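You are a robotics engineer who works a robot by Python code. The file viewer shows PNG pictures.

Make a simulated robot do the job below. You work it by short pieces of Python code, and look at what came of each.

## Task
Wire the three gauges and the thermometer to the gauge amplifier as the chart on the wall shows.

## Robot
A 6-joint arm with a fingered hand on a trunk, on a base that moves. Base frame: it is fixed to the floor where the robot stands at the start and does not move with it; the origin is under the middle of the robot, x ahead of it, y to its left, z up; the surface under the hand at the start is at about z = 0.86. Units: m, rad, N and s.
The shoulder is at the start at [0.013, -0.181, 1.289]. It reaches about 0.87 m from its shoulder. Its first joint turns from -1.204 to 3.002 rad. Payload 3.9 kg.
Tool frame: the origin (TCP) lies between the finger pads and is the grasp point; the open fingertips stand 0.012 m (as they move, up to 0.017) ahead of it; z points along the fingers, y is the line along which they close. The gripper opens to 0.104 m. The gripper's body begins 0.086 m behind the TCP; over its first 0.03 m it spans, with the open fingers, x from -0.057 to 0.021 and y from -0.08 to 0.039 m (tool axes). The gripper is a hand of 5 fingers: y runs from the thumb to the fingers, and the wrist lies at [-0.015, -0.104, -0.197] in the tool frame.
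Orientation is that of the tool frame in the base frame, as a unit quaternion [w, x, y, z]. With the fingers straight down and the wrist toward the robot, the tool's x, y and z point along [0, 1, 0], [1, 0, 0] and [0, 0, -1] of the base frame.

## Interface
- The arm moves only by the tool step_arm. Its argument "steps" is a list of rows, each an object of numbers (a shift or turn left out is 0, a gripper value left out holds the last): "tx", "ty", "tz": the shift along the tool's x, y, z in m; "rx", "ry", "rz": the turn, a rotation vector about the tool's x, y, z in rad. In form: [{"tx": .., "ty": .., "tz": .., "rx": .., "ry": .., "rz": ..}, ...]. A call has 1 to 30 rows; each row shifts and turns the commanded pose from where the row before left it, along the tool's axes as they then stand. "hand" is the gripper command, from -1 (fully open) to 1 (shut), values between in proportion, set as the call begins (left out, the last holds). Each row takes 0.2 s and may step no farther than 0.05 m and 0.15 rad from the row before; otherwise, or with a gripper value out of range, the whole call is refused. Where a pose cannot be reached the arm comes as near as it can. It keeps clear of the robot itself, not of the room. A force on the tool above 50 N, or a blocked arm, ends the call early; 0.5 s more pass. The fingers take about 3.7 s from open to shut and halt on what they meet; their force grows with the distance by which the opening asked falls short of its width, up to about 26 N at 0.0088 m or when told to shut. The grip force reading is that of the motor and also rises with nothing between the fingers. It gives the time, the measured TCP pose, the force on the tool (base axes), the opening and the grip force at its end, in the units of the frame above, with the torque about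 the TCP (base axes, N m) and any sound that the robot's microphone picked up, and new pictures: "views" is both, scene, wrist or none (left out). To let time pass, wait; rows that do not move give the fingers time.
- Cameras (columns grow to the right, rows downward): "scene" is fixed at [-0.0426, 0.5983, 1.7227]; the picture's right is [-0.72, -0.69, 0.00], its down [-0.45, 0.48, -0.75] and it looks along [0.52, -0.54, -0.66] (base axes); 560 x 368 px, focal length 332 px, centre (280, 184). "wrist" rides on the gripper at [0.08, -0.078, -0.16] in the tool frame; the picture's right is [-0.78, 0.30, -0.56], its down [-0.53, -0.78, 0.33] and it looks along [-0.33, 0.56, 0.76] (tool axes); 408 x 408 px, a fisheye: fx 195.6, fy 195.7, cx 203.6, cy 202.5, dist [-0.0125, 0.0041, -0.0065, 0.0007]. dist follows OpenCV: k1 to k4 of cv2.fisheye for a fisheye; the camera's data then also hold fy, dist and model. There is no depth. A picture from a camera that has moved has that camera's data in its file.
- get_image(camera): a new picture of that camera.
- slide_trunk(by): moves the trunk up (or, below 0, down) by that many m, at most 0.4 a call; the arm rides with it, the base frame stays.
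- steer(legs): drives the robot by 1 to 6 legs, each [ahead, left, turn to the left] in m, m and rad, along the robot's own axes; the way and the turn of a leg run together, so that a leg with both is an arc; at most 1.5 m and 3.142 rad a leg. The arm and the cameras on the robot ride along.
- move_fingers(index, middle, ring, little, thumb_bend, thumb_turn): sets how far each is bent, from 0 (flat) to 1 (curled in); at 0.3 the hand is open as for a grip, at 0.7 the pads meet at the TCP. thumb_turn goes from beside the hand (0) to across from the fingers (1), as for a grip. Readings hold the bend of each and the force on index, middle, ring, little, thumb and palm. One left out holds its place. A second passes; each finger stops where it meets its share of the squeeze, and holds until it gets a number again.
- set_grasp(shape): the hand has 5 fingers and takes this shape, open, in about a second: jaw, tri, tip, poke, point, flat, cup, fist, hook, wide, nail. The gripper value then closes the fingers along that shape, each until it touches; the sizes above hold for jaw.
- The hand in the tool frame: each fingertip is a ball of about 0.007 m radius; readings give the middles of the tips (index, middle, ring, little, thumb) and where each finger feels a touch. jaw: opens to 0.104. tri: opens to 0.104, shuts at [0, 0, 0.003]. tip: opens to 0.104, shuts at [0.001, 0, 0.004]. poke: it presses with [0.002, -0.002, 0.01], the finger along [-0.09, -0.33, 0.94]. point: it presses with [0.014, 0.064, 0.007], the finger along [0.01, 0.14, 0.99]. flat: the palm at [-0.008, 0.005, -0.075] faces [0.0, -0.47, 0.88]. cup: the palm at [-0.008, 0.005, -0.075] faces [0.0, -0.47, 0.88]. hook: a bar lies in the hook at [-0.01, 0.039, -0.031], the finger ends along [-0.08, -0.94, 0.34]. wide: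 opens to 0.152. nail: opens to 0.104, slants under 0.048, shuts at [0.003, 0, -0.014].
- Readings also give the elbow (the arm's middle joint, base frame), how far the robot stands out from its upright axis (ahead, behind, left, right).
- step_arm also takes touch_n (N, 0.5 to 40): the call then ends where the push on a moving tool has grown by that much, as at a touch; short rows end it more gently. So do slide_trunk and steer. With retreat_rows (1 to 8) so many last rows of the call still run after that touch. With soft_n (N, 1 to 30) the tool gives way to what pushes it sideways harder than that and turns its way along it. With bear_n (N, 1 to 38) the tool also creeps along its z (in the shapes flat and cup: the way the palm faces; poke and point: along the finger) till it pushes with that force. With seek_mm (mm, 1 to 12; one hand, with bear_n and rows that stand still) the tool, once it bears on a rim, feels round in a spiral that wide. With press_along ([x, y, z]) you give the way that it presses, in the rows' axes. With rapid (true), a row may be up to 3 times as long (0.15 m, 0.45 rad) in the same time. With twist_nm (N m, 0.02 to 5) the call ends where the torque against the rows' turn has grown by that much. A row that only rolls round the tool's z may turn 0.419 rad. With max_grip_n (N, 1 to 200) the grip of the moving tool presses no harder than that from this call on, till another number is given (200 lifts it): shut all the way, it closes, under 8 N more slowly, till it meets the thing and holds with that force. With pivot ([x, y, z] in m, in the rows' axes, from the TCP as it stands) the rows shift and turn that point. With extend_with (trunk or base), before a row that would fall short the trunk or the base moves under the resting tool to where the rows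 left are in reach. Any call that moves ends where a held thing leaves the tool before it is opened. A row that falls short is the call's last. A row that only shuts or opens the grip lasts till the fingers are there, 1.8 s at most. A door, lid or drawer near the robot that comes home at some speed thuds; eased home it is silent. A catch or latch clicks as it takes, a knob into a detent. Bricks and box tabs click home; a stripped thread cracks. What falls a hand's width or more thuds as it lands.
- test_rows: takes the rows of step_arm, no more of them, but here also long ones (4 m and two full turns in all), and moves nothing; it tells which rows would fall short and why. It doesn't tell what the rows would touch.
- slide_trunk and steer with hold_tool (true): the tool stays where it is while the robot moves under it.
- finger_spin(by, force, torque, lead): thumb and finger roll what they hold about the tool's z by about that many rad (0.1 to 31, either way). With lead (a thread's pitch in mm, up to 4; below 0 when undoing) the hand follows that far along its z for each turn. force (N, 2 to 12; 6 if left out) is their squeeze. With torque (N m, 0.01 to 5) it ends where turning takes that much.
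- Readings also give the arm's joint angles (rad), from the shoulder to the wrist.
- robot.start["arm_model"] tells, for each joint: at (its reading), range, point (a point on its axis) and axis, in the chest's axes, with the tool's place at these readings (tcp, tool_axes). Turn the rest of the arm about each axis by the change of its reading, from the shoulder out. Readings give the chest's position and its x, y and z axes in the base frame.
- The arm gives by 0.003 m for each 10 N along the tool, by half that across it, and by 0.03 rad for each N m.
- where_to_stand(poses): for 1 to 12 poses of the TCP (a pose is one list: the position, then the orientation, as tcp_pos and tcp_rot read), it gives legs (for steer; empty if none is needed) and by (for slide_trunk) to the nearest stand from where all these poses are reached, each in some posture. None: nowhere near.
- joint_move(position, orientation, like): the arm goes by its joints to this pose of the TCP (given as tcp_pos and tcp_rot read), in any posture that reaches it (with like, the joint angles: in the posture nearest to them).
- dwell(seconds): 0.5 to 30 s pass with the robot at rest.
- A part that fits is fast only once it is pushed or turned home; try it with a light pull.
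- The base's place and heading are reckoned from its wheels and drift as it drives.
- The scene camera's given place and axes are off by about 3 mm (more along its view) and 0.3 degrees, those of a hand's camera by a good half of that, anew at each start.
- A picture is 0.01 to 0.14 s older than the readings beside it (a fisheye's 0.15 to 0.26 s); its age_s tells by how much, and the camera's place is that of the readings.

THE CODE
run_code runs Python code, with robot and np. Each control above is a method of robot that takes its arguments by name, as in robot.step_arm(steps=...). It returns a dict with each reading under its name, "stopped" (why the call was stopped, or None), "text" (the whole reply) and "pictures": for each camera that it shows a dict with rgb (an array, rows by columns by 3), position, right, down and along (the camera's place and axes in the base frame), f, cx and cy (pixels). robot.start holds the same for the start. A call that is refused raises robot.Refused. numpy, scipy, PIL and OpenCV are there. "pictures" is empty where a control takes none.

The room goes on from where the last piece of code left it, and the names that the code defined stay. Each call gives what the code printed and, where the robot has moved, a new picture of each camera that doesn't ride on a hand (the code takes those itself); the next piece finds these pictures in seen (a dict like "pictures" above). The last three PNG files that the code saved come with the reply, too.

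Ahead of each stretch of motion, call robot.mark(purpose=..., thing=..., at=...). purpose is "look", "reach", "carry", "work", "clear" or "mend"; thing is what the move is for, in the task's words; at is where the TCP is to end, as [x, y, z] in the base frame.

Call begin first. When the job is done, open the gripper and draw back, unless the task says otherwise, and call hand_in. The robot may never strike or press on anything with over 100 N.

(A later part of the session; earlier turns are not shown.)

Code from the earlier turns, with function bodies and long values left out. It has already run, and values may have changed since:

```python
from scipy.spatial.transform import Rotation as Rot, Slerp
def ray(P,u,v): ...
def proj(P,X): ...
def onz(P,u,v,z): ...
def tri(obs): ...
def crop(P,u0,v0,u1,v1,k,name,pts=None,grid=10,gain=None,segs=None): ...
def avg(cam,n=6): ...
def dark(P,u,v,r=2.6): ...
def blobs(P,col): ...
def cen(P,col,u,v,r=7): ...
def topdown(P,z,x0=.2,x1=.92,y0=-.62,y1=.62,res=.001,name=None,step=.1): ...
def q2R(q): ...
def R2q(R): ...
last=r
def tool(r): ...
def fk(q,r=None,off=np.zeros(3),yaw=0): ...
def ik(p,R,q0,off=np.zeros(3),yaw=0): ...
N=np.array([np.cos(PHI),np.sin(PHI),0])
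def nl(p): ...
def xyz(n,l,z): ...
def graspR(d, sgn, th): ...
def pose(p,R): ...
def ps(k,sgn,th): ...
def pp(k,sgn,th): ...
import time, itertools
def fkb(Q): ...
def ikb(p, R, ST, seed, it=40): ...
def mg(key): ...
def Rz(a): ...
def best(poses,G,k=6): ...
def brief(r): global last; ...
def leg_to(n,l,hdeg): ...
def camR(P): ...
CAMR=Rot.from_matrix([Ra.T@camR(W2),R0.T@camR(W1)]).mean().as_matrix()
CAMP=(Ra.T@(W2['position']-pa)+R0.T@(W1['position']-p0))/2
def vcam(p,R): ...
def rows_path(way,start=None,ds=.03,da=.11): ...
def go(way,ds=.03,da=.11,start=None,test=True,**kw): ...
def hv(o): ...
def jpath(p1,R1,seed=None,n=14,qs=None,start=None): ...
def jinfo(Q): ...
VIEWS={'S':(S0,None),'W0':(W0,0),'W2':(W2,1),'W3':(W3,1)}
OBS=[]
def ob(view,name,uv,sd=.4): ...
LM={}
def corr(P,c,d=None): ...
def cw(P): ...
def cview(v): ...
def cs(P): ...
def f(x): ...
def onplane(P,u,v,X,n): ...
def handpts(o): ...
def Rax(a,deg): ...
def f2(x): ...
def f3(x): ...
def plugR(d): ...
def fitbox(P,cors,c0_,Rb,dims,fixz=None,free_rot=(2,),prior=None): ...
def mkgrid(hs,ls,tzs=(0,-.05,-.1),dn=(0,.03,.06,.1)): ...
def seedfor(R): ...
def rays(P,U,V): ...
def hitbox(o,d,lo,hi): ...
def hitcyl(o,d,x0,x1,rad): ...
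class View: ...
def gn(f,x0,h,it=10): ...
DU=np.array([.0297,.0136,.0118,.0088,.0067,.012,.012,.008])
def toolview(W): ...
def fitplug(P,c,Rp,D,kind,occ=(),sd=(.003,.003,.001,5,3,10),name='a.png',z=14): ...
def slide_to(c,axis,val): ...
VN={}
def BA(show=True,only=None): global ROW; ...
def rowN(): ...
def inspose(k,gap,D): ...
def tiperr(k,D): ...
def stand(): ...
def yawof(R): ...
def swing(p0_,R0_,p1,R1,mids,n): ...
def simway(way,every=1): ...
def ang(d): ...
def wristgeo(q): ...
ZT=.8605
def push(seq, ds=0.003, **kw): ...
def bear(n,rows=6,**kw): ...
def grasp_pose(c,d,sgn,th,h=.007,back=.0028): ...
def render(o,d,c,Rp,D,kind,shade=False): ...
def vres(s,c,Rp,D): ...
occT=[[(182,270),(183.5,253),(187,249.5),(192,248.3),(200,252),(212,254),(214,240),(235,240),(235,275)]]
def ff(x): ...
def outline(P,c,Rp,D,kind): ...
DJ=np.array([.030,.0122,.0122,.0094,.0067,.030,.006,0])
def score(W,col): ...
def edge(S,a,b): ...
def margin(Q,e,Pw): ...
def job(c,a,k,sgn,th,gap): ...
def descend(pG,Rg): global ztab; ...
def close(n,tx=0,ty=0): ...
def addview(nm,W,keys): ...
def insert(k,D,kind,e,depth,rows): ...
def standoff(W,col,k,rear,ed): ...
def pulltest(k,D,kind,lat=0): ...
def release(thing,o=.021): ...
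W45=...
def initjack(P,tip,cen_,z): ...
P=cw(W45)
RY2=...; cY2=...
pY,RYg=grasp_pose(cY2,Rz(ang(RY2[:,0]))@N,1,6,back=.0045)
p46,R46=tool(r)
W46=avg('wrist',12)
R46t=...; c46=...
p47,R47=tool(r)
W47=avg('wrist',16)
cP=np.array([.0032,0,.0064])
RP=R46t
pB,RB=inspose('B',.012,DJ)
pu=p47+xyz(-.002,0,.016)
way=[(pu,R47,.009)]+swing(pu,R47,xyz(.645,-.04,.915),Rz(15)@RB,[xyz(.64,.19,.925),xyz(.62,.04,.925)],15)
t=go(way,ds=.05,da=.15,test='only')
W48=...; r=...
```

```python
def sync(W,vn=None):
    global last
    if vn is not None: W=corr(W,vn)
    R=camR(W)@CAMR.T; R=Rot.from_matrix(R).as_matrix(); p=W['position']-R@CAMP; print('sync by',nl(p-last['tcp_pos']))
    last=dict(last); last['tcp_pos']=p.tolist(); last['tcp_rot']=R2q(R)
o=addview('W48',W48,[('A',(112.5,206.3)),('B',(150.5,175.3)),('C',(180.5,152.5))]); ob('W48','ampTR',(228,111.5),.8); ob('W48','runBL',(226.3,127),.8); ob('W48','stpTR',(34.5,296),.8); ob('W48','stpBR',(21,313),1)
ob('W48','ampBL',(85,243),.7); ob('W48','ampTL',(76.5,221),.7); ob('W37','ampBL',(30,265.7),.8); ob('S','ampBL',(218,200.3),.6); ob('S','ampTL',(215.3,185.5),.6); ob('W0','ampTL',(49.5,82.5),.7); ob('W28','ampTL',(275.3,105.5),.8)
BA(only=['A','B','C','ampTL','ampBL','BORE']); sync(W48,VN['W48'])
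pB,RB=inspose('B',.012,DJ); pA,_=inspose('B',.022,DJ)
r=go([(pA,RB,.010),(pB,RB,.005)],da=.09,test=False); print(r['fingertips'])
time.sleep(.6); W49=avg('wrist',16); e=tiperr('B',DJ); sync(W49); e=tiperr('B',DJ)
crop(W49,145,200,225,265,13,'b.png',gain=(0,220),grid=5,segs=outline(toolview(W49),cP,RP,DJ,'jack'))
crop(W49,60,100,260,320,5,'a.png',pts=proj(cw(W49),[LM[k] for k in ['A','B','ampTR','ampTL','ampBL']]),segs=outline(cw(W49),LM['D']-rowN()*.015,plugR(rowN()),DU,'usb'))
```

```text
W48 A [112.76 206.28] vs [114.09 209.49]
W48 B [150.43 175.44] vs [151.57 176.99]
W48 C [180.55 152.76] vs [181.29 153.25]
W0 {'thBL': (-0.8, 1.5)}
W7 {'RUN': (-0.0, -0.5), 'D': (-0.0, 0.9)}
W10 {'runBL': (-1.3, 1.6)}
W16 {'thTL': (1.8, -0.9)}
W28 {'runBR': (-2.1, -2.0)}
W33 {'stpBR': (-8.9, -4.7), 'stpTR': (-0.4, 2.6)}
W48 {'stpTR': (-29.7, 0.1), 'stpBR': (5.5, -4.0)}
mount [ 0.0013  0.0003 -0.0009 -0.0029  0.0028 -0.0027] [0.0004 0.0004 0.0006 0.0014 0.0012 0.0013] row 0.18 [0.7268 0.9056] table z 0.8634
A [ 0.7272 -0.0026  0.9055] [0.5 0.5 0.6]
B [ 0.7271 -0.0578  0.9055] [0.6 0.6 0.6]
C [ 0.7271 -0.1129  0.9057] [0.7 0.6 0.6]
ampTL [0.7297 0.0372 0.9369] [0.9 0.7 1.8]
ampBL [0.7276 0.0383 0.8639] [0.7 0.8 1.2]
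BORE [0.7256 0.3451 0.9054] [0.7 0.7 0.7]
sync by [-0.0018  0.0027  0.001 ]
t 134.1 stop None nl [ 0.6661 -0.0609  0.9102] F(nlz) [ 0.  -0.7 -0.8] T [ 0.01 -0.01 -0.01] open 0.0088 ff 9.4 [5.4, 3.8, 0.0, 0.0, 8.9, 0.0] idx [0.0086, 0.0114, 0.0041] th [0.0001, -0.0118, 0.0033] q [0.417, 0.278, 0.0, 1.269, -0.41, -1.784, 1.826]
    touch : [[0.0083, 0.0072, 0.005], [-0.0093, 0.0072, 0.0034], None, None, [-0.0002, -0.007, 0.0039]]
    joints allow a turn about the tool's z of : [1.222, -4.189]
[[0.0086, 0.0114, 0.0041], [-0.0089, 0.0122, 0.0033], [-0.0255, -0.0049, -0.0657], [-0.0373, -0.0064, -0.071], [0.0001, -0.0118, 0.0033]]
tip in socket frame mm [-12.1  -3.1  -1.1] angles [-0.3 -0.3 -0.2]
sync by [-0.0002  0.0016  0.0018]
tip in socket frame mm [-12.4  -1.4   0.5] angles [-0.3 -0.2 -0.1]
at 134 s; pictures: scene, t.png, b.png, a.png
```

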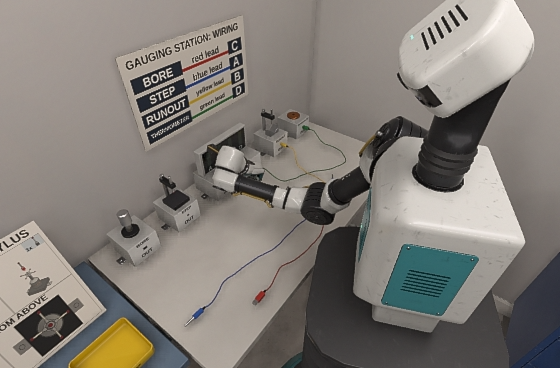

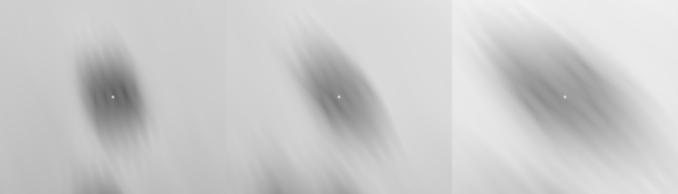

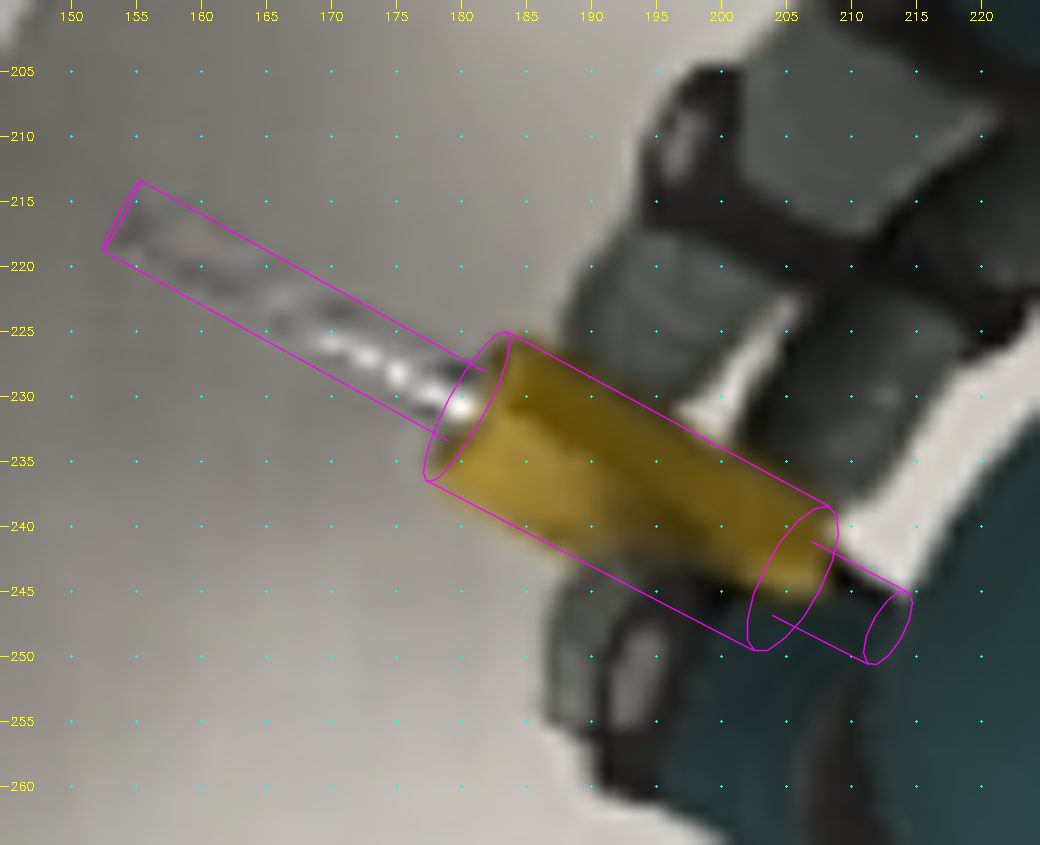

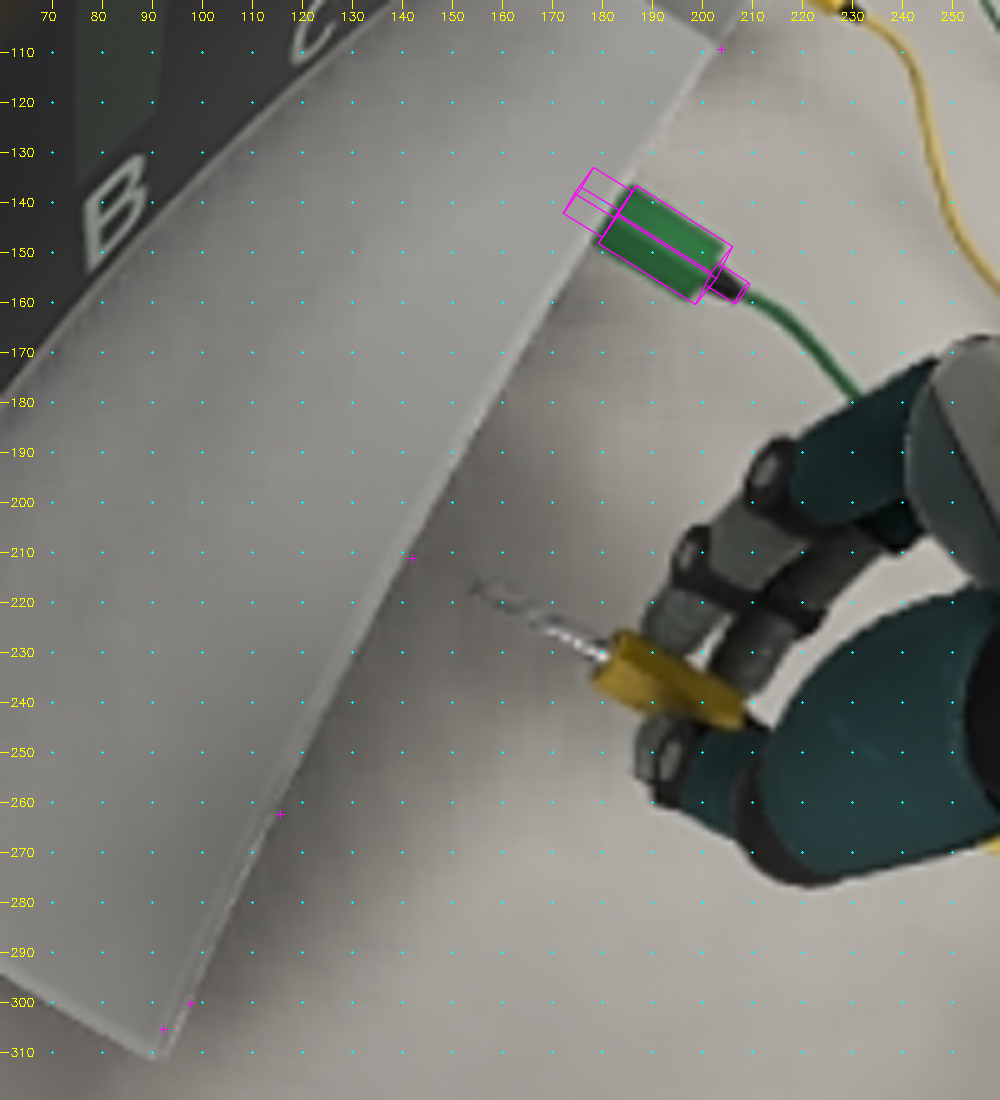

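```python
W50=avg('wrist',4)
print(tiperr('B',DJ))
crop(W50,100,100,340,340,4,'a.png')
```

```text
tip in socket frame mm [-12.4  -1.4   0.5] angles [-0.3 -0.2 -0.1]
[-0.0124 -0.0014  0.0005]
at 134 s; pictures: a.png
```

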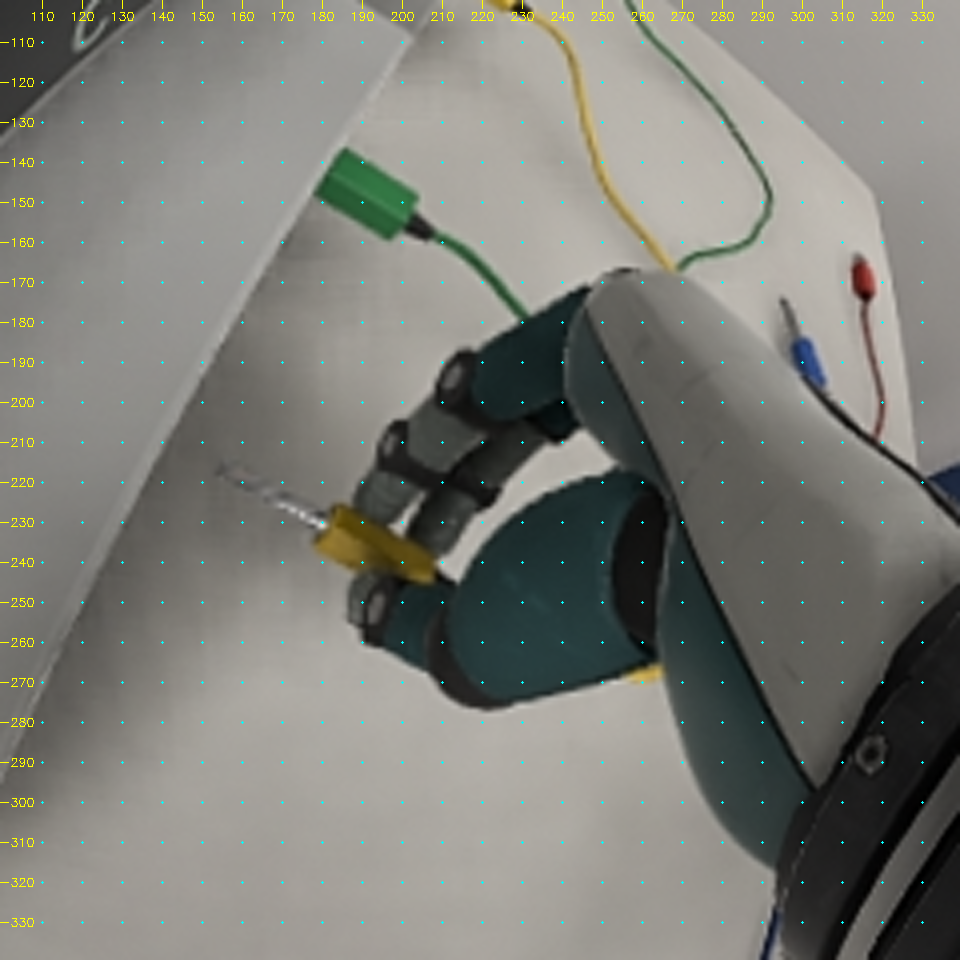

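```python
P=cw(W50)
sync(W50); e=tiperr('B',DJ)
p,R=tool(last)
crop(W50,165,125,225,175,14,'a.png',gain=(0,200),grid=5,segs=outline(P,LM['D']-rowN()*.015,plugR(rowN()),DU,'usb'))
crop(W50,145,200,225,260,12,'b.png',gain=(0,200),grid=5,segs=outline(P,p+R@cP,R@RP,DJ,'jack'))
print({k:nl(v) for k,v in LM.items()})
```

```text
sync by [0. 0. 0.]
tip in socket frame mm [-12.4  -1.4   0.5] angles [-0.3 -0.2 -0.1]
{'A': array([ 0.7272, -0.0026,  0.9055]), 'B': array([ 0.7271, -0.0578,  0.9055]), 'BORE': array([0.7256, 0.3451, 0.9054]), 'C': array([ 0.7271, -0.1129,  0.9057]), 'D': array([ 0.7272, -0.1677,  0.9058]), 'GR': array([ 0.6969, -0.3686,  0.8674]), 'RUN': array([ 0.7273, -0.3456,  0.9058]), 'STEP': array([0.7261, 0.1761, 0.9056]), 'TH': array([ 0.7283, -0.5153,  0.9054]), 'YR': array([ 0.6421, -0.5622,  0.8693]), 'ampBR': array([ 0.7277, -0.2092,  0.863 ]), 'ampTR': array([ 0.7286, -0.2085,  0.9394]), 'runBL': array([ 0.7286, -0.2966,  0.8632]), 'runBR': array([ 0.7285, -0.3948,  0.8632]), 'thBL': array([ 0.7289, -0.4663,  0.8637]), 'thBR': array([ 0.7294, -0.5643,  0.8629]), 'thTR': array([ 0.7291, -0.5643,  0.9404]), 'knob': array([ 0.7845, -0.5166,  0.9488]), 'runTR': array([ 0.729 , -0.3933,  0.9396]), 'thScrew': array([ 0.7884, -0.4476,  0.8728]), 'thTL': array([ 0.7298, -0.466 ,  0.9385]), 'borBR': array([0.7257, 0.2961, 0.8634]), 'borTR': array([0.7272, 0.2967, 0.9388]), 'stpBL': array([0.7268, 0.225 , 0.8637]), 'stpBR': array([0.7259, 0.1454, 0.864 ]), 'stpTL': array([0.727 , 0.2242, 0.9397]), 'stpTR': array([0.7312, 0.1258, 0.9343]), 'ampBL': array([0.7276, 0.0383, 0.8639]), 'ampTL': array([0.7297, 0.0372, 0.9369])}
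at 134 s; pictures: a.png, b.png
```

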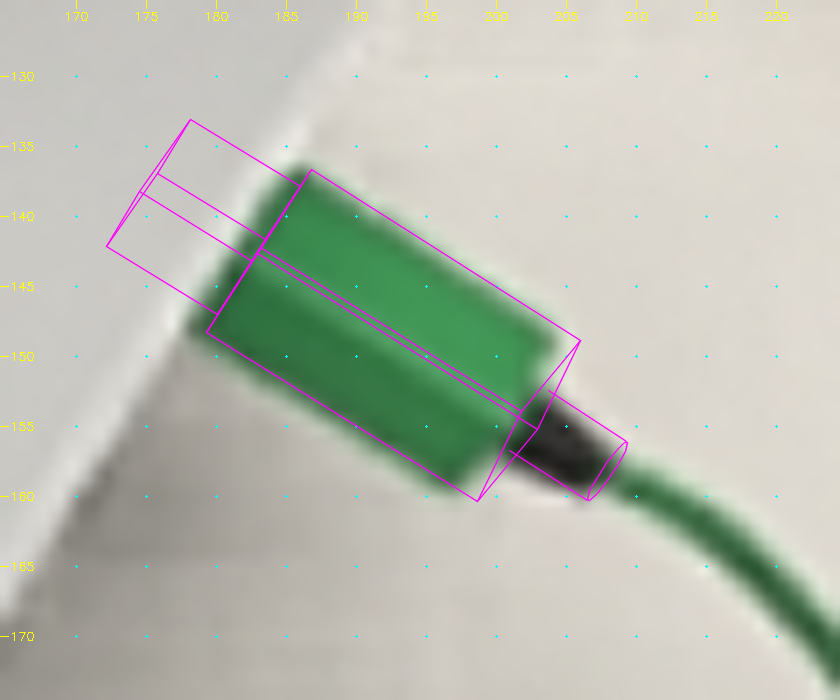

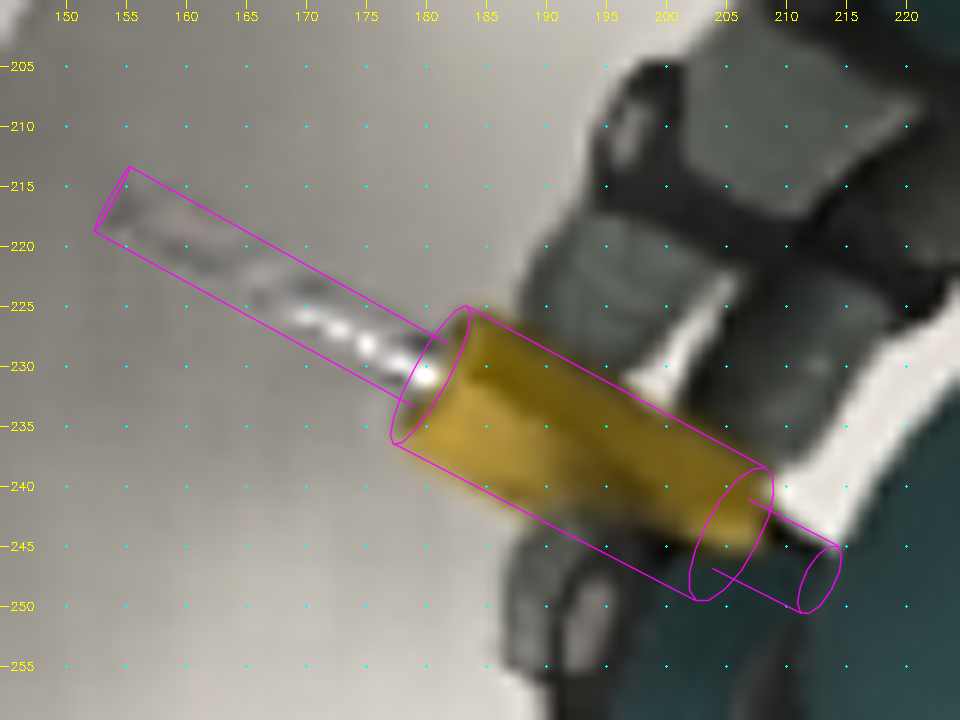

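```python
OBS[:]=[o for o in OBS if (o[0],o[1]) not in (('W48','stpTR'),('W48','stpBR'))]
robot.mark(purpose='work',thing='yellow plug into socket B of the gauge amplifier',at=inspose('B',-.03,DJ)[0].tolist())
e2=np.array([e[0]-.0015,-.0016/.8,e[2]*.5])
r,e=insert('B',DJ,'jack',e2,.012,0)
time.sleep(.5); W51=avg('wrist',4); crop(W51,110,170,250,290,7,'a.png',gain=(0,220))
```

```text
t 136.3 stop None nl [ 0.6916 -0.0601  0.9109] F(nlz) [-4.1  0.2 -0.4] T [0.01 0.04 0.01] open 0.0091 ff 10.3 [4.2, 4.2, 0.0, 0.0, 9.2, 0.1] idx [0.0086, 0.0114, 0.0041] th [-0.0015, -0.0123, 0.0033] q [0.51, 0.274, 0.0, 1.124, -0.422, -1.726, 1.826]
    touch : [[0.0075, 0.0053, 0.0039], [-0.009, 0.0078, 0.0045], None, None, [-0.0005, -0.007, 0.0044]]
    joints allow a turn about the tool's z of : [0.873, -3.491]
tip in socket frame mm [13.4 -2.5 -0.7] angles [-0.3  0.1 -0.3]
[[0.0086, 0.0114, 0.0041], [-0.0089, 0.0122, 0.0033], [-0.0255, -0.0049, -0.0657], [-0.0373, -0.0064, -0.071], [-0.0015, -0.0123, 0.0033]]
at 136 s; pictures: scene, a.png
```

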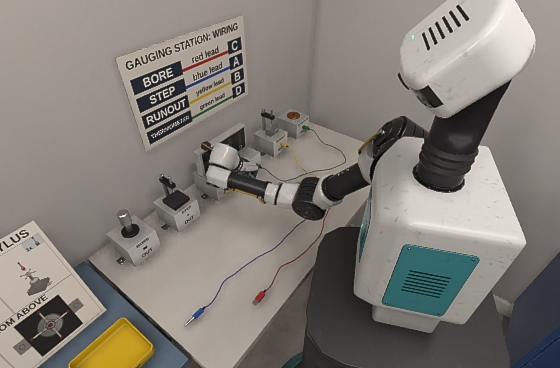

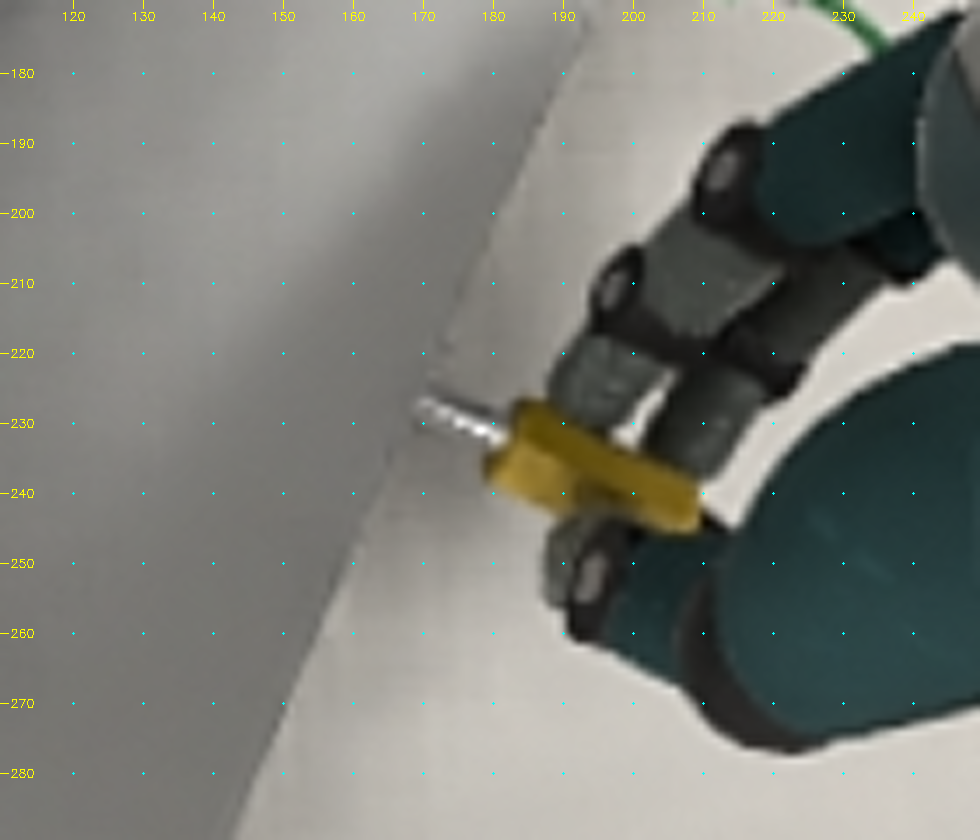

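```python
P=cw(W51); sync(W51); e=tiperr('B',DJ); p,R=tool(last)
crop(W51,155,205,225,260,14,'a.png',gain=(0,200),grid=5,segs=outline(P,p+R@cP,R@RP,DJ,'jack'))
crop(W51,155,205,225,260,14,'b.png',gain=(0,200),grid=5,segs=outline(P,LM['B']-rowN()*(.045-.012),plugR(rowN()),DJ,'jack'))
```

```text
sync by [-0.0006  0.0013  0.0008]
tip in socket frame mm [12.8 -1.   0.1] angles [-0.2 -0.  -0.1]
at 136 s; pictures: a.png, b.png
```

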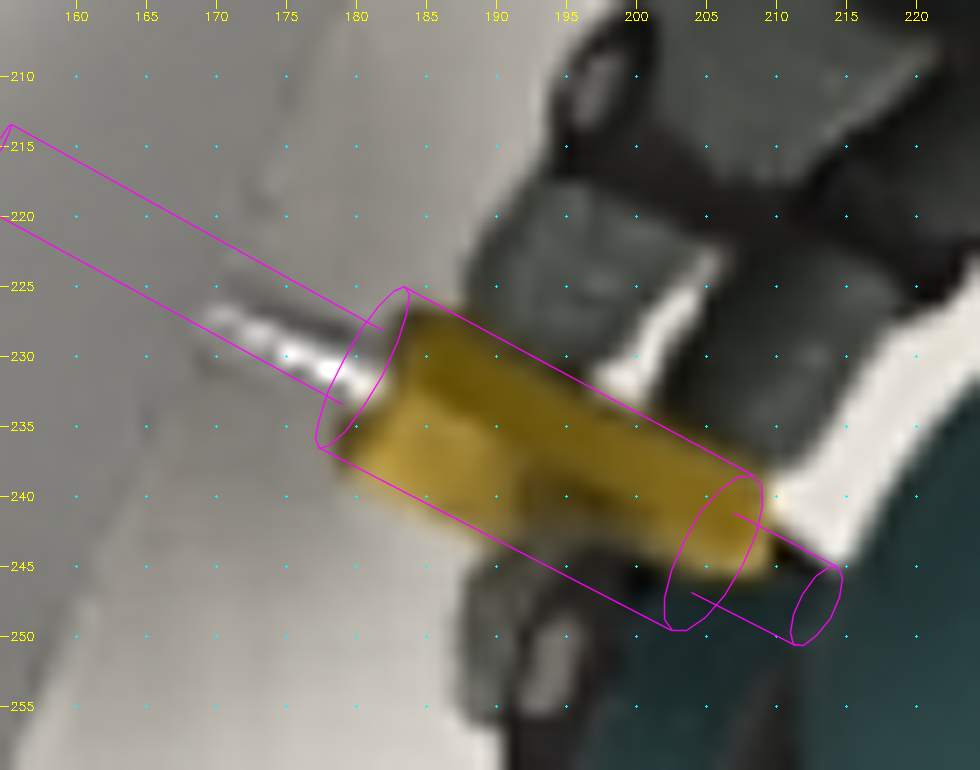

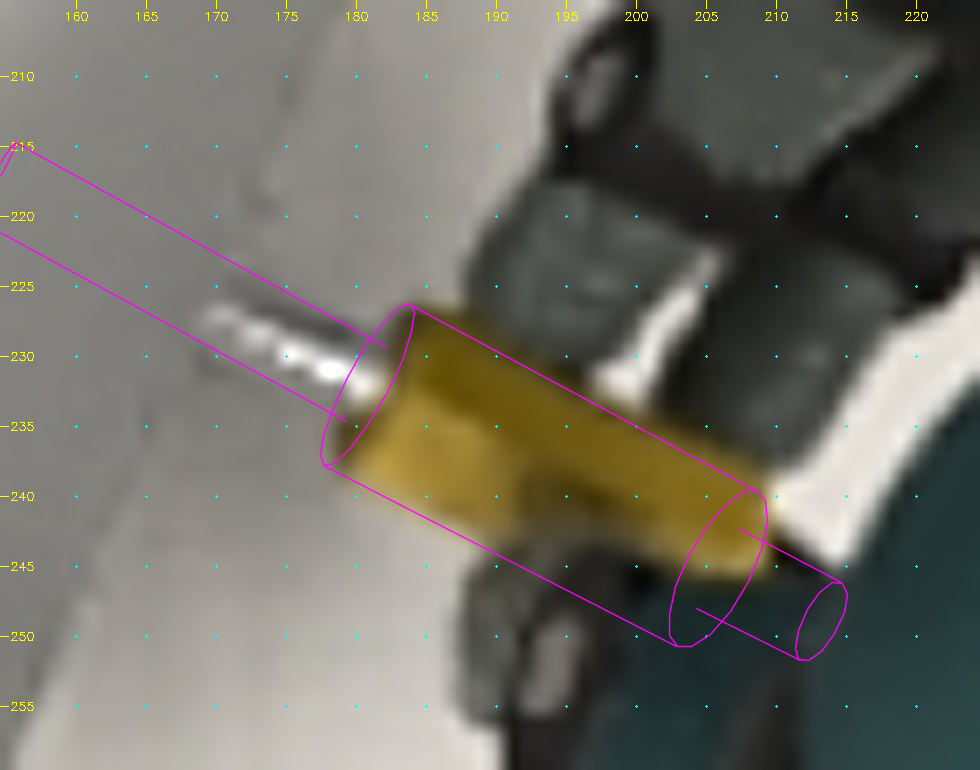

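```python
p,R=tool(last)
r=brief(robot.step_arm(steps=[{'ty':-.0008}]*2+[{}]*14,bear_n=19,press_along=(R.T@rowN()).tolist(),max_grip_n=18,hand=1))
print(r['text'][:300]); e=tiperr('B',DJ)
time.sleep(.4); W52=avg('wrist',4); P=cw(W52)
crop(W52,155,205,235,270,12,'a.png',gain=(0,200),grid=5,segs=outline(P,LM['B']-rowN()*.015,plugR(rowN()),DJ,'jack'))
```

```text
t 139.6 stop None nl [ 0.712  -0.058   0.9119] F(nlz) [-14.9   1.1   1.6] T [0.01 0.07 0.  ] open 0.0083 ff 17.7 [9.1, 7.3, 0.1, 0.0, 17.4, 0.1] idx [0.0076, 0.0108, 0.0042] th [-0.0023, -0.0115, 0.0025] q [0.606, 0.269, 0.0, 0.96, -0.438, -1.663, 1.833]
    mean force : [-9.72, -1.23, 0.67]
    touch : [[0.0079, 0.0059, 0.0043], [-0.0107, 0.0063, 0.0027], None, None, [-0.0019, -0.0076, 0.0047]]
    joints allow a turn about the tool's z of : [0.524, -3.142]
    heard : snap
t: 139.6
tcp_pos: [0.714, 0.023, 0.9119]
tcp_rot: [0.001, 0.997, 0.056, 0.05]
force: [-14.9, -0.6, 1.6]
mean force: [-9.72, -1.23, 0.67]
wrist_torque: [0.0, 0.07, 0.0]
opening: 0.0083
finger_force: 17.7
shape: tri
bend: [0.68, 0.68, 1.0, 1.0, 0.67, 1.0]
finger forces: [9.1, 7.3, 0.1, 0.0, 17.4, 0.1]
tip in socket frame mm [33.7 -0.4 -0. ] angles [-0.4  0.4 -0.3]
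at 140 s; pictures: scene, a.png
```

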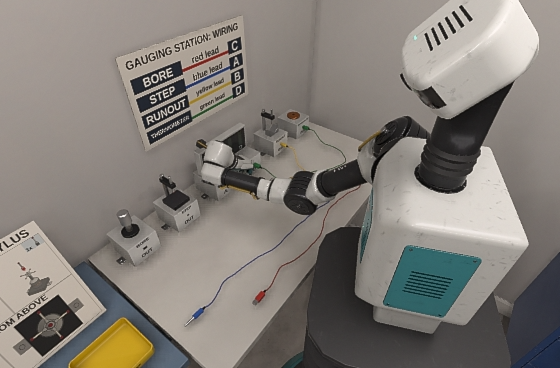

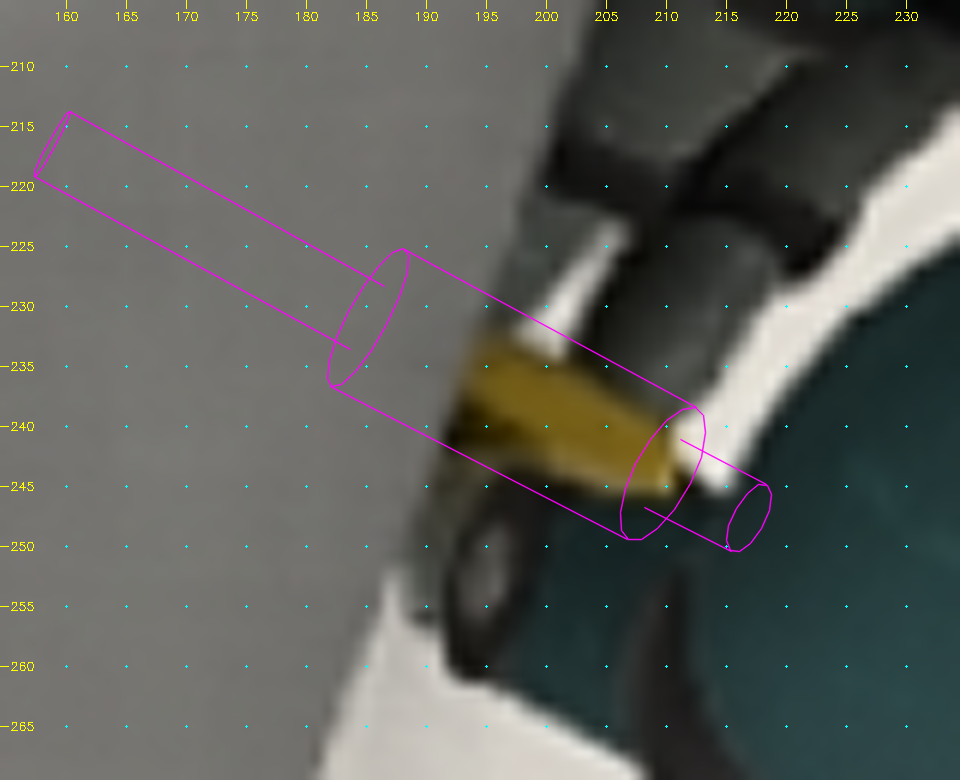

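```python
r,W53=pulltest('B',DJ,'jack')
e=tiperr('B',DJ)
S=avg('scene',6); topdown(cs(S),ZT+.006,name='a.png')
```

```text
t 140.5 stop None nl [ 0.71   -0.0583  0.9102] F(nlz) [-2.8  0.   1.2] T [-0.01  0.02  0.07] open 0.0084 ff 18.1 [8.7, 7.8, 0.0, 0.1, 16.3, 0.1] idx [0.0076, 0.0108, 0.0042] th [-0.0009, -0.0125, 0.003] q [0.583, 0.269, 0.0, 1.005, -0.436, -1.674, 1.833]
    touch : [[0.0083, 0.0063, 0.0045], [-0.0104, 0.0064, 0.003], None, None, [-0.0004, -0.0075, 0.0039]]
    joints allow a turn about the tool's z of : [0.698, -3.316]
t 141.3 stop None nl [ 0.709  -0.0564  0.911 ] F(nlz) [ 3.9 -0.3 -0.3] T [-0.01 -0.02  0.06] open 0.0085 ff 18.0 [8.4, 7.5, 0.0, 0.1, 14.9, 0.1] idx [0.0077, 0.0114, 0.0041] th [0.0007, -0.0119, 0.003] q [0.565, 0.269, 0.0, 1.037, -0.435, -1.684, 1.829]
    touch : [[0.0077, 0.0061, 0.0038], [-0.0106, 0.006, 0.0029], None, None, [0.0012, -0.0076, 0.0039]]
    joints allow a turn about the tool's z of : [0.698, -3.316]
tip in socket frame mm [30.8  1.6 -0.3] angles [-0.1 -0.3  0.1]
at 141 s; pictures: scene, b.png, a.png
```

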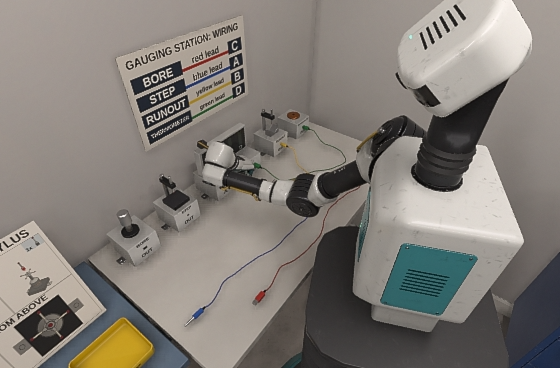

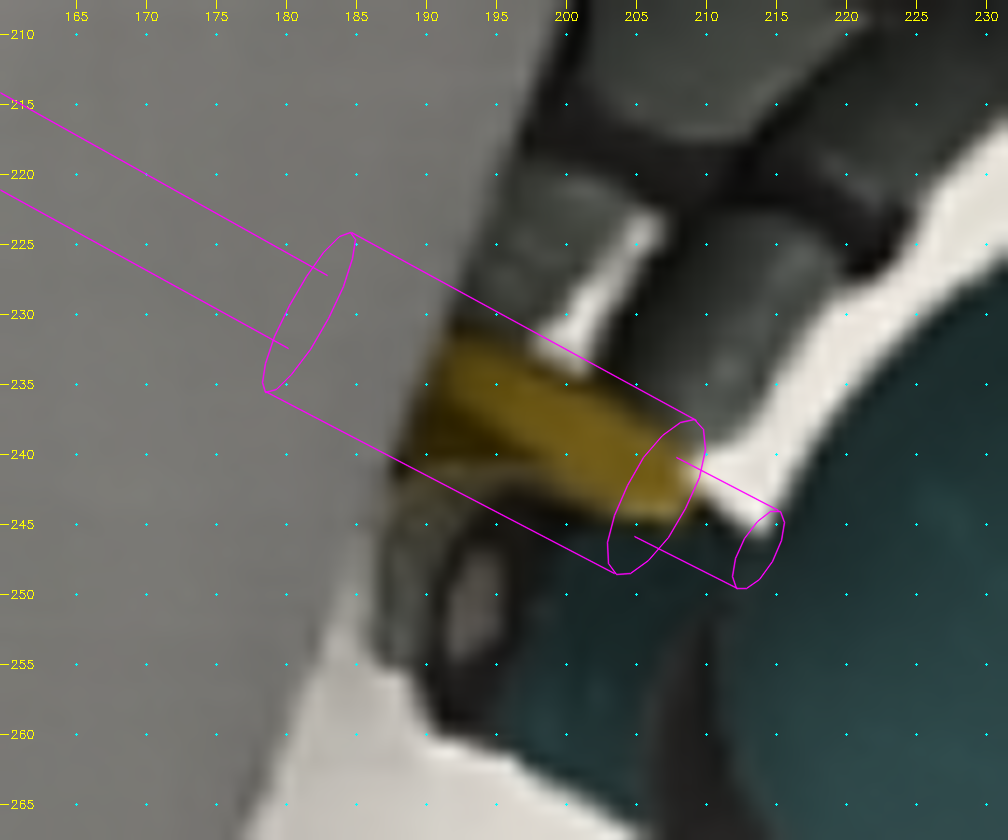

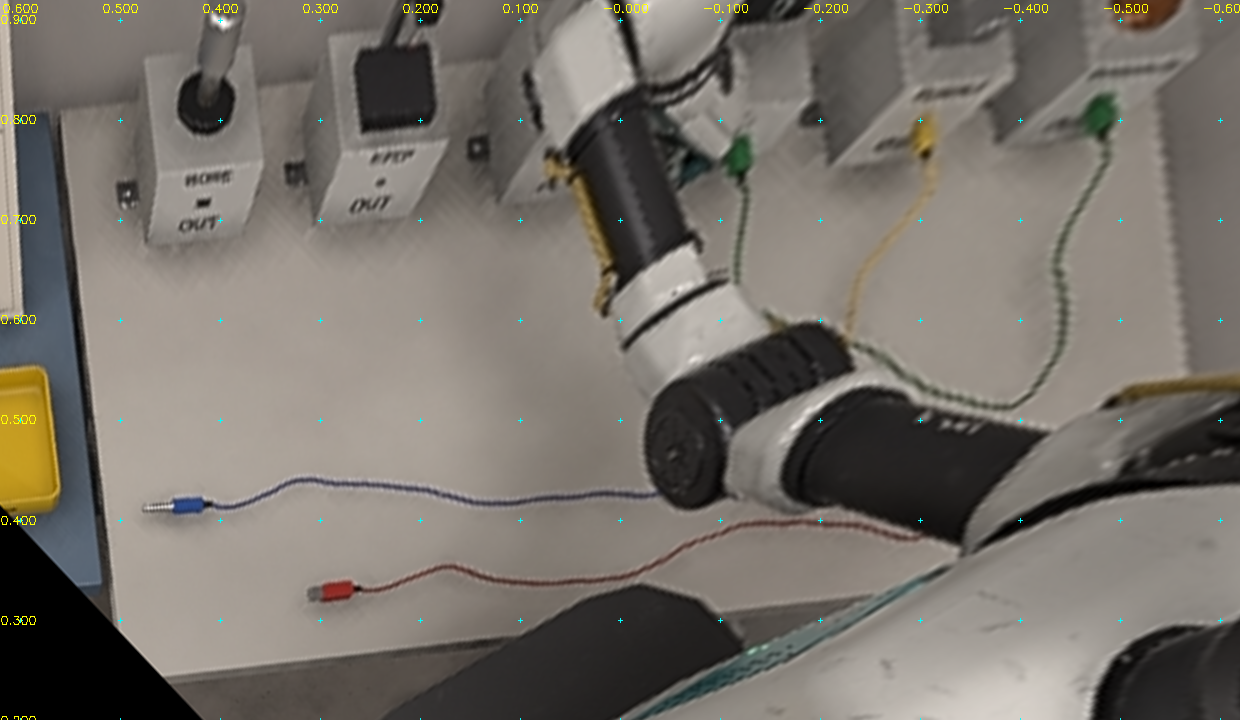

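```python
Ps=cs(S)
ub=cen(Ps,'blue',199,312,5); ur=cen(Ps,'red',260,296,6); print(ub,ur)
cb=onz(Ps,*ub,ZT+.0065); cr=onz(Ps,*ur,ZT+.006); print(nl(cb),nl(cr))
cb1,Rb1=fitplug(Ps,cb,plugR(Rz(87.5)@N),DJ,'jack',sd=(.003,.003,.0001,.3,.1,10),name='a.png')
cr1,Rr1=fitplug(Ps,cr,plugR(Rz(89.5)@N),DU,'usb',sd=(.003,.003,.0001,.3,.1,10),name='b.png')
print(nl(cb1),ang(Rb1[:,0]),nl(cr1),ang(Rr1[:,0]))
print([j['range'] for j in robot.start['arm_model']['joints']] if 'joints' in robot.start['arm_model'] else robot.start['arm_model'])
G=mkgrid([30,40,50,60,70,80,90],[.2,.25,.3,.35,.4],tzs=(0,.05,.1),dn=(0,.02,.04,.07,.1))
print(len(G))
for th in (6,12):
    print('both',th); best(job(nl(cb1),87.5,'STEP',1,6,.06)+job(nl(cr1),89.5,'BORE',1,th,.04),G,4)
print(last['text'])
```

```text
(np.float64(197.77833806565576), np.float64(312.8234492625479)) (np.float64(259.75199464923867), np.float64(295.6005381370303))
[0.461  0.3826 0.867 ] [0.36   0.2432 0.8665]
dx mm [0.9 0.5 0. ] roll,pitch,yaw [ 0.   0.  -0.2] sd [0.2 0.1 0.1 0.3 0.1 0.4] rms 0.87
dx mm [ 1.9  1.  -0. ] roll,pitch,yaw [ 0.  -0.   1.1] sd [0.2 0.1 0.1 0.3 0.1 0.4] rms 0.48
[0.4606 0.3835 0.867 ] 87.26954400041761 [0.359  0.2451 0.8665] 90.63782295115651
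{'at': [0.52028, 1.44496, 0.0, 2.08322, 1.39138, -1.51268, 0.50737], 'range': [[-1.15192, 2.96706], [-0.40143, 2.56563], [0.0, 0.0], [0.03491, 2.51327], [-2.86234, 2.86234], [-2.00713, 2.00713], [-3.00197, 3.00197]], 'point': [[0.0397, -0.1064, 0.0015], [0.0397, -0.1761, 0.0018], [0.0458, -0.2747, -0.0086], [0.0862, -0.5046, -0.0181], [0.1709, -0.483, 0.0335], [0.3441, -0.4362, 0.1522], [0.3778, -0.4365, 0.1087]], 'axis': [[-0.0001, -1.0, 0.004], [-0.8676, -0.0019, -0.4973], [0.0, 0.0, 0.0], [-0.4934, -0.122, 0.8612], [0.7256, 0.4883, 0.4849], [0.3839, -0.872, 0.3037], [0.6123, -0.0057, -0.7906]], 'slides': [False, False, False, False, False, False, False], 'tcp': [0.4512, -0.4226, -0.0438], 'tool_axes': [[0.0002, 1.0, -0.0071], [0.9999, -0.0001, 0.0132], [0.0132, -0.0071, -0.9999]]}
282
both 6
[0.0389 0.25   1.0472 0.1   ] [0.68 0.67 0.38 0.16 0.36 0.15 0.55 0.33 0.36 0.3  0.15 0.25]
[0.0161 0.25   1.2217 0.1   ] [0.79 0.65 0.47 0.13 0.4  0.23 0.54 0.32 0.28 0.25 0.23 0.19]
[0.0089 0.3    1.0472 0.1   ] [0.76 0.65 0.54 0.42 0.5  0.41 0.55 0.33 0.42 0.35 0.12 0.33]
[0.0461 0.2    1.2217 0.1   ] [0.68 0.67 0.21 0.16 0.34 0.23 0.43 0.32 0.15 0.16 0.22 0.1 ]
    [-0.28 -0.03  0.    1.87 -0.59 -1.21  1.22] elbow [0.156 0.118 1.063] wrist [0.355 0.353 1.068]
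    [-0.27 -0.04  0.    2.   -0.57 -1.33  1.14] elbow [0.156 0.123 1.062] wrist [0.355 0.353 1.108]
    [-0.2   0.4   0.    1.9  -0.26 -1.81  1.9 ] elbow [0.293 0.077 1.084] wrist [0.465 0.331 1.122]
    [-0.05  0.74  0.    1.47  0.3  -1.92  2.54] elbow [0.4   0.073 1.142] wrist [0.631 0.281 1.106]
    [ 0.15  0.72  0.    1.19  0.2  -1.82  2.38] elbow [0.42  0.117 1.145] wrist [0.683 0.281 1.106]
    [ 0.06  0.79  0.    1.37  0.3  -1.92  2.44] elbow [0.424 0.09  1.156] wrist [0.671 0.281 1.136]
    [-0.84 -0.12  0.    2.13 -0.7  -0.91  1.32] elbow [ 0.052 -0.005  1.149] wrist [0.254 0.21  1.068]
    [-0.86 -0.16  0.    2.28 -0.66 -0.99  1.19] elbow [ 0.038 -0.002  1.155] wrist [0.254 0.21  1.108]
    [-0.2   0.24  0.    1.95 -0.42 -1.82  1.82] elbow [0.247 0.097 1.067] wrist [0.423 0.344 1.122]
    [ 0.57  0.37  0.    0.85 -0.21 -1.85  2.37] elbow [0.397 0.275 1.141] wrist [0.65  0.45  1.106]
    [ 0.73  0.38  0.    0.57 -0.24 -1.7   2.35] elbow [0.419 0.303 1.176] wrist [0.682 0.45  1.106]
    [ 0.63  0.4   0.    0.83 -0.21 -1.88  2.32] elbow [0.411 0.281 1.157] wrist [0.67  0.45  1.136]
both 12
[0.0089 0.3    1.0472 0.1   ] [0.76 0.65 0.54 0.42 0.5  0.41 0.59 0.37 0.62 0.43 0.25 0.37]
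[0.0352 0.3    0.8727 0.1   ] [0.63 0.6  0.57 0.26 0.48 0.28 0.55 0.32 0.68 0.37 0.2  0.36]
[0.0052 0.35   0.8727 0.1   ] [0.73 0.66 0.68 0.48 0.36 0.52 0.61 0.4  0.76 0.36 0.16 0.34]
[0.0389 0.25   1.0472 0.1   ] [0.68 0.67 0.38 0.16 0.36 0.15 0.56 0.33 0.55 0.34 0.26 0.27]
    [-0.39  0.17  0.    1.93 -0.43 -1.21  1.31] elbow [0.169 0.106 1.076] wrist [0.355 0.353 1.068]
    [-0.39  0.2   0.    2.07 -0.39 -1.33  1.27] elbow [0.177 0.102 1.078] wrist [0.355 0.353 1.108]
    [-0.36  0.66  0.    1.94 -0.   -1.73  2.09] elbow [0.311 0.061 1.134] wrist [0.465 0.331 1.122]
    [-0.13  0.87  0.    1.41  0.44 -1.79  2.53] elbow [0.388 0.093 1.173] wrist [0.631 0.281 1.106]
    [ 0.13  0.81  0.    1.07  0.28 -1.7   2.32] elbow [0.405 0.15  1.164] wrist [0.683 0.281 1.106]
    [ 0.    0.9   0.    1.28  0.41 -1.8   2.41] elbow [0.408 0.116 1.182] wrist [0.671 0.281 1.136]
    [-1.02  0.24  0.    2.11 -0.64 -0.79  1.76] elbow [ 0.107 -0.044  1.197] wrist [0.254 0.19  1.063]
    [-1.09  0.3   0.    2.25 -0.6  -0.88  1.75] elbow [ 0.119 -0.06   1.219] wrist [0.254 0.19  1.103]
    [-0.42  0.5   0.    2.04 -0.22 -1.69  2.09] elbow [0.258 0.06  1.111] wrist [0.409 0.33  1.117]
    [ 0.45  0.46  0.    0.96 -0.17 -1.78  2.4 ] elbow [0.372 0.28  1.131] wrist [0.63  0.45  1.101]
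    [ 0.59  0.47  0.    0.71 -0.21 -1.66  2.37] elbow [0.392 0.308 1.157] wrist [0.662 0.45  1.101]
    [ 0.51  0.49  0.    0.94 -0.17 -1.81  2.35] elbow [0.388 0.286 1.145] wrist [0.65  0.45  1.131]
t: 141.3
tcp_pos: [0.7108, 0.0242, 0.911]
tcp_rot: [-0.002, 0.997, 0.06, 0.056]
force: [3.9, 0.1, -0.3]
wrist_torque: [-0.01, -0.02, 0.06]
opening: 0.0085
finger_force: 18.0
shape: tri
bend: [0.67, 0.68, 1.0, 1.0, 0.67, 1.0]
finger forces: [8.4, 7.5, 0.0, 0.1, 14.9, 0.1]
fingertips: [[0.0077, 0.0114, 0.0041], [-0.0098, 0.0108, 0.002], [-0.0255, -0.0049, -0.0657], [-0.0373, -0.0064, -0.071], [0.0007, -0.0119, 0.003]]
touch: [[0.0077, 0.0061, 0.0038], [-0.0106, 0.006, 0.0029], -, -, [0.0012, -0.0076, 0.0039]]
joint angles: [0.565, 0.269, 0.0, 1.037, -0.435, -1.684, 1.829]
elbow: [0.3551, 0.0646, 1.0868]
joints allow a turn about the tool's z of: [0.698, -3.316]
trunk travel left (down, up): [-0.441, 0.016]
robot x, y, heading: [0.046, 0.1897, 0.53]
stands out: [0.549, 0.325, 0.284, 0.526]
chest position: [0.0239, 0.1722, 1.3372]
chest axes: [[0.863, 0.5052, -0.003], [-0.5052, 0.863, 0.0033], [0.0042, -0.0013, 1.0]]
at 141 s; pictures: a.png, b.png
```

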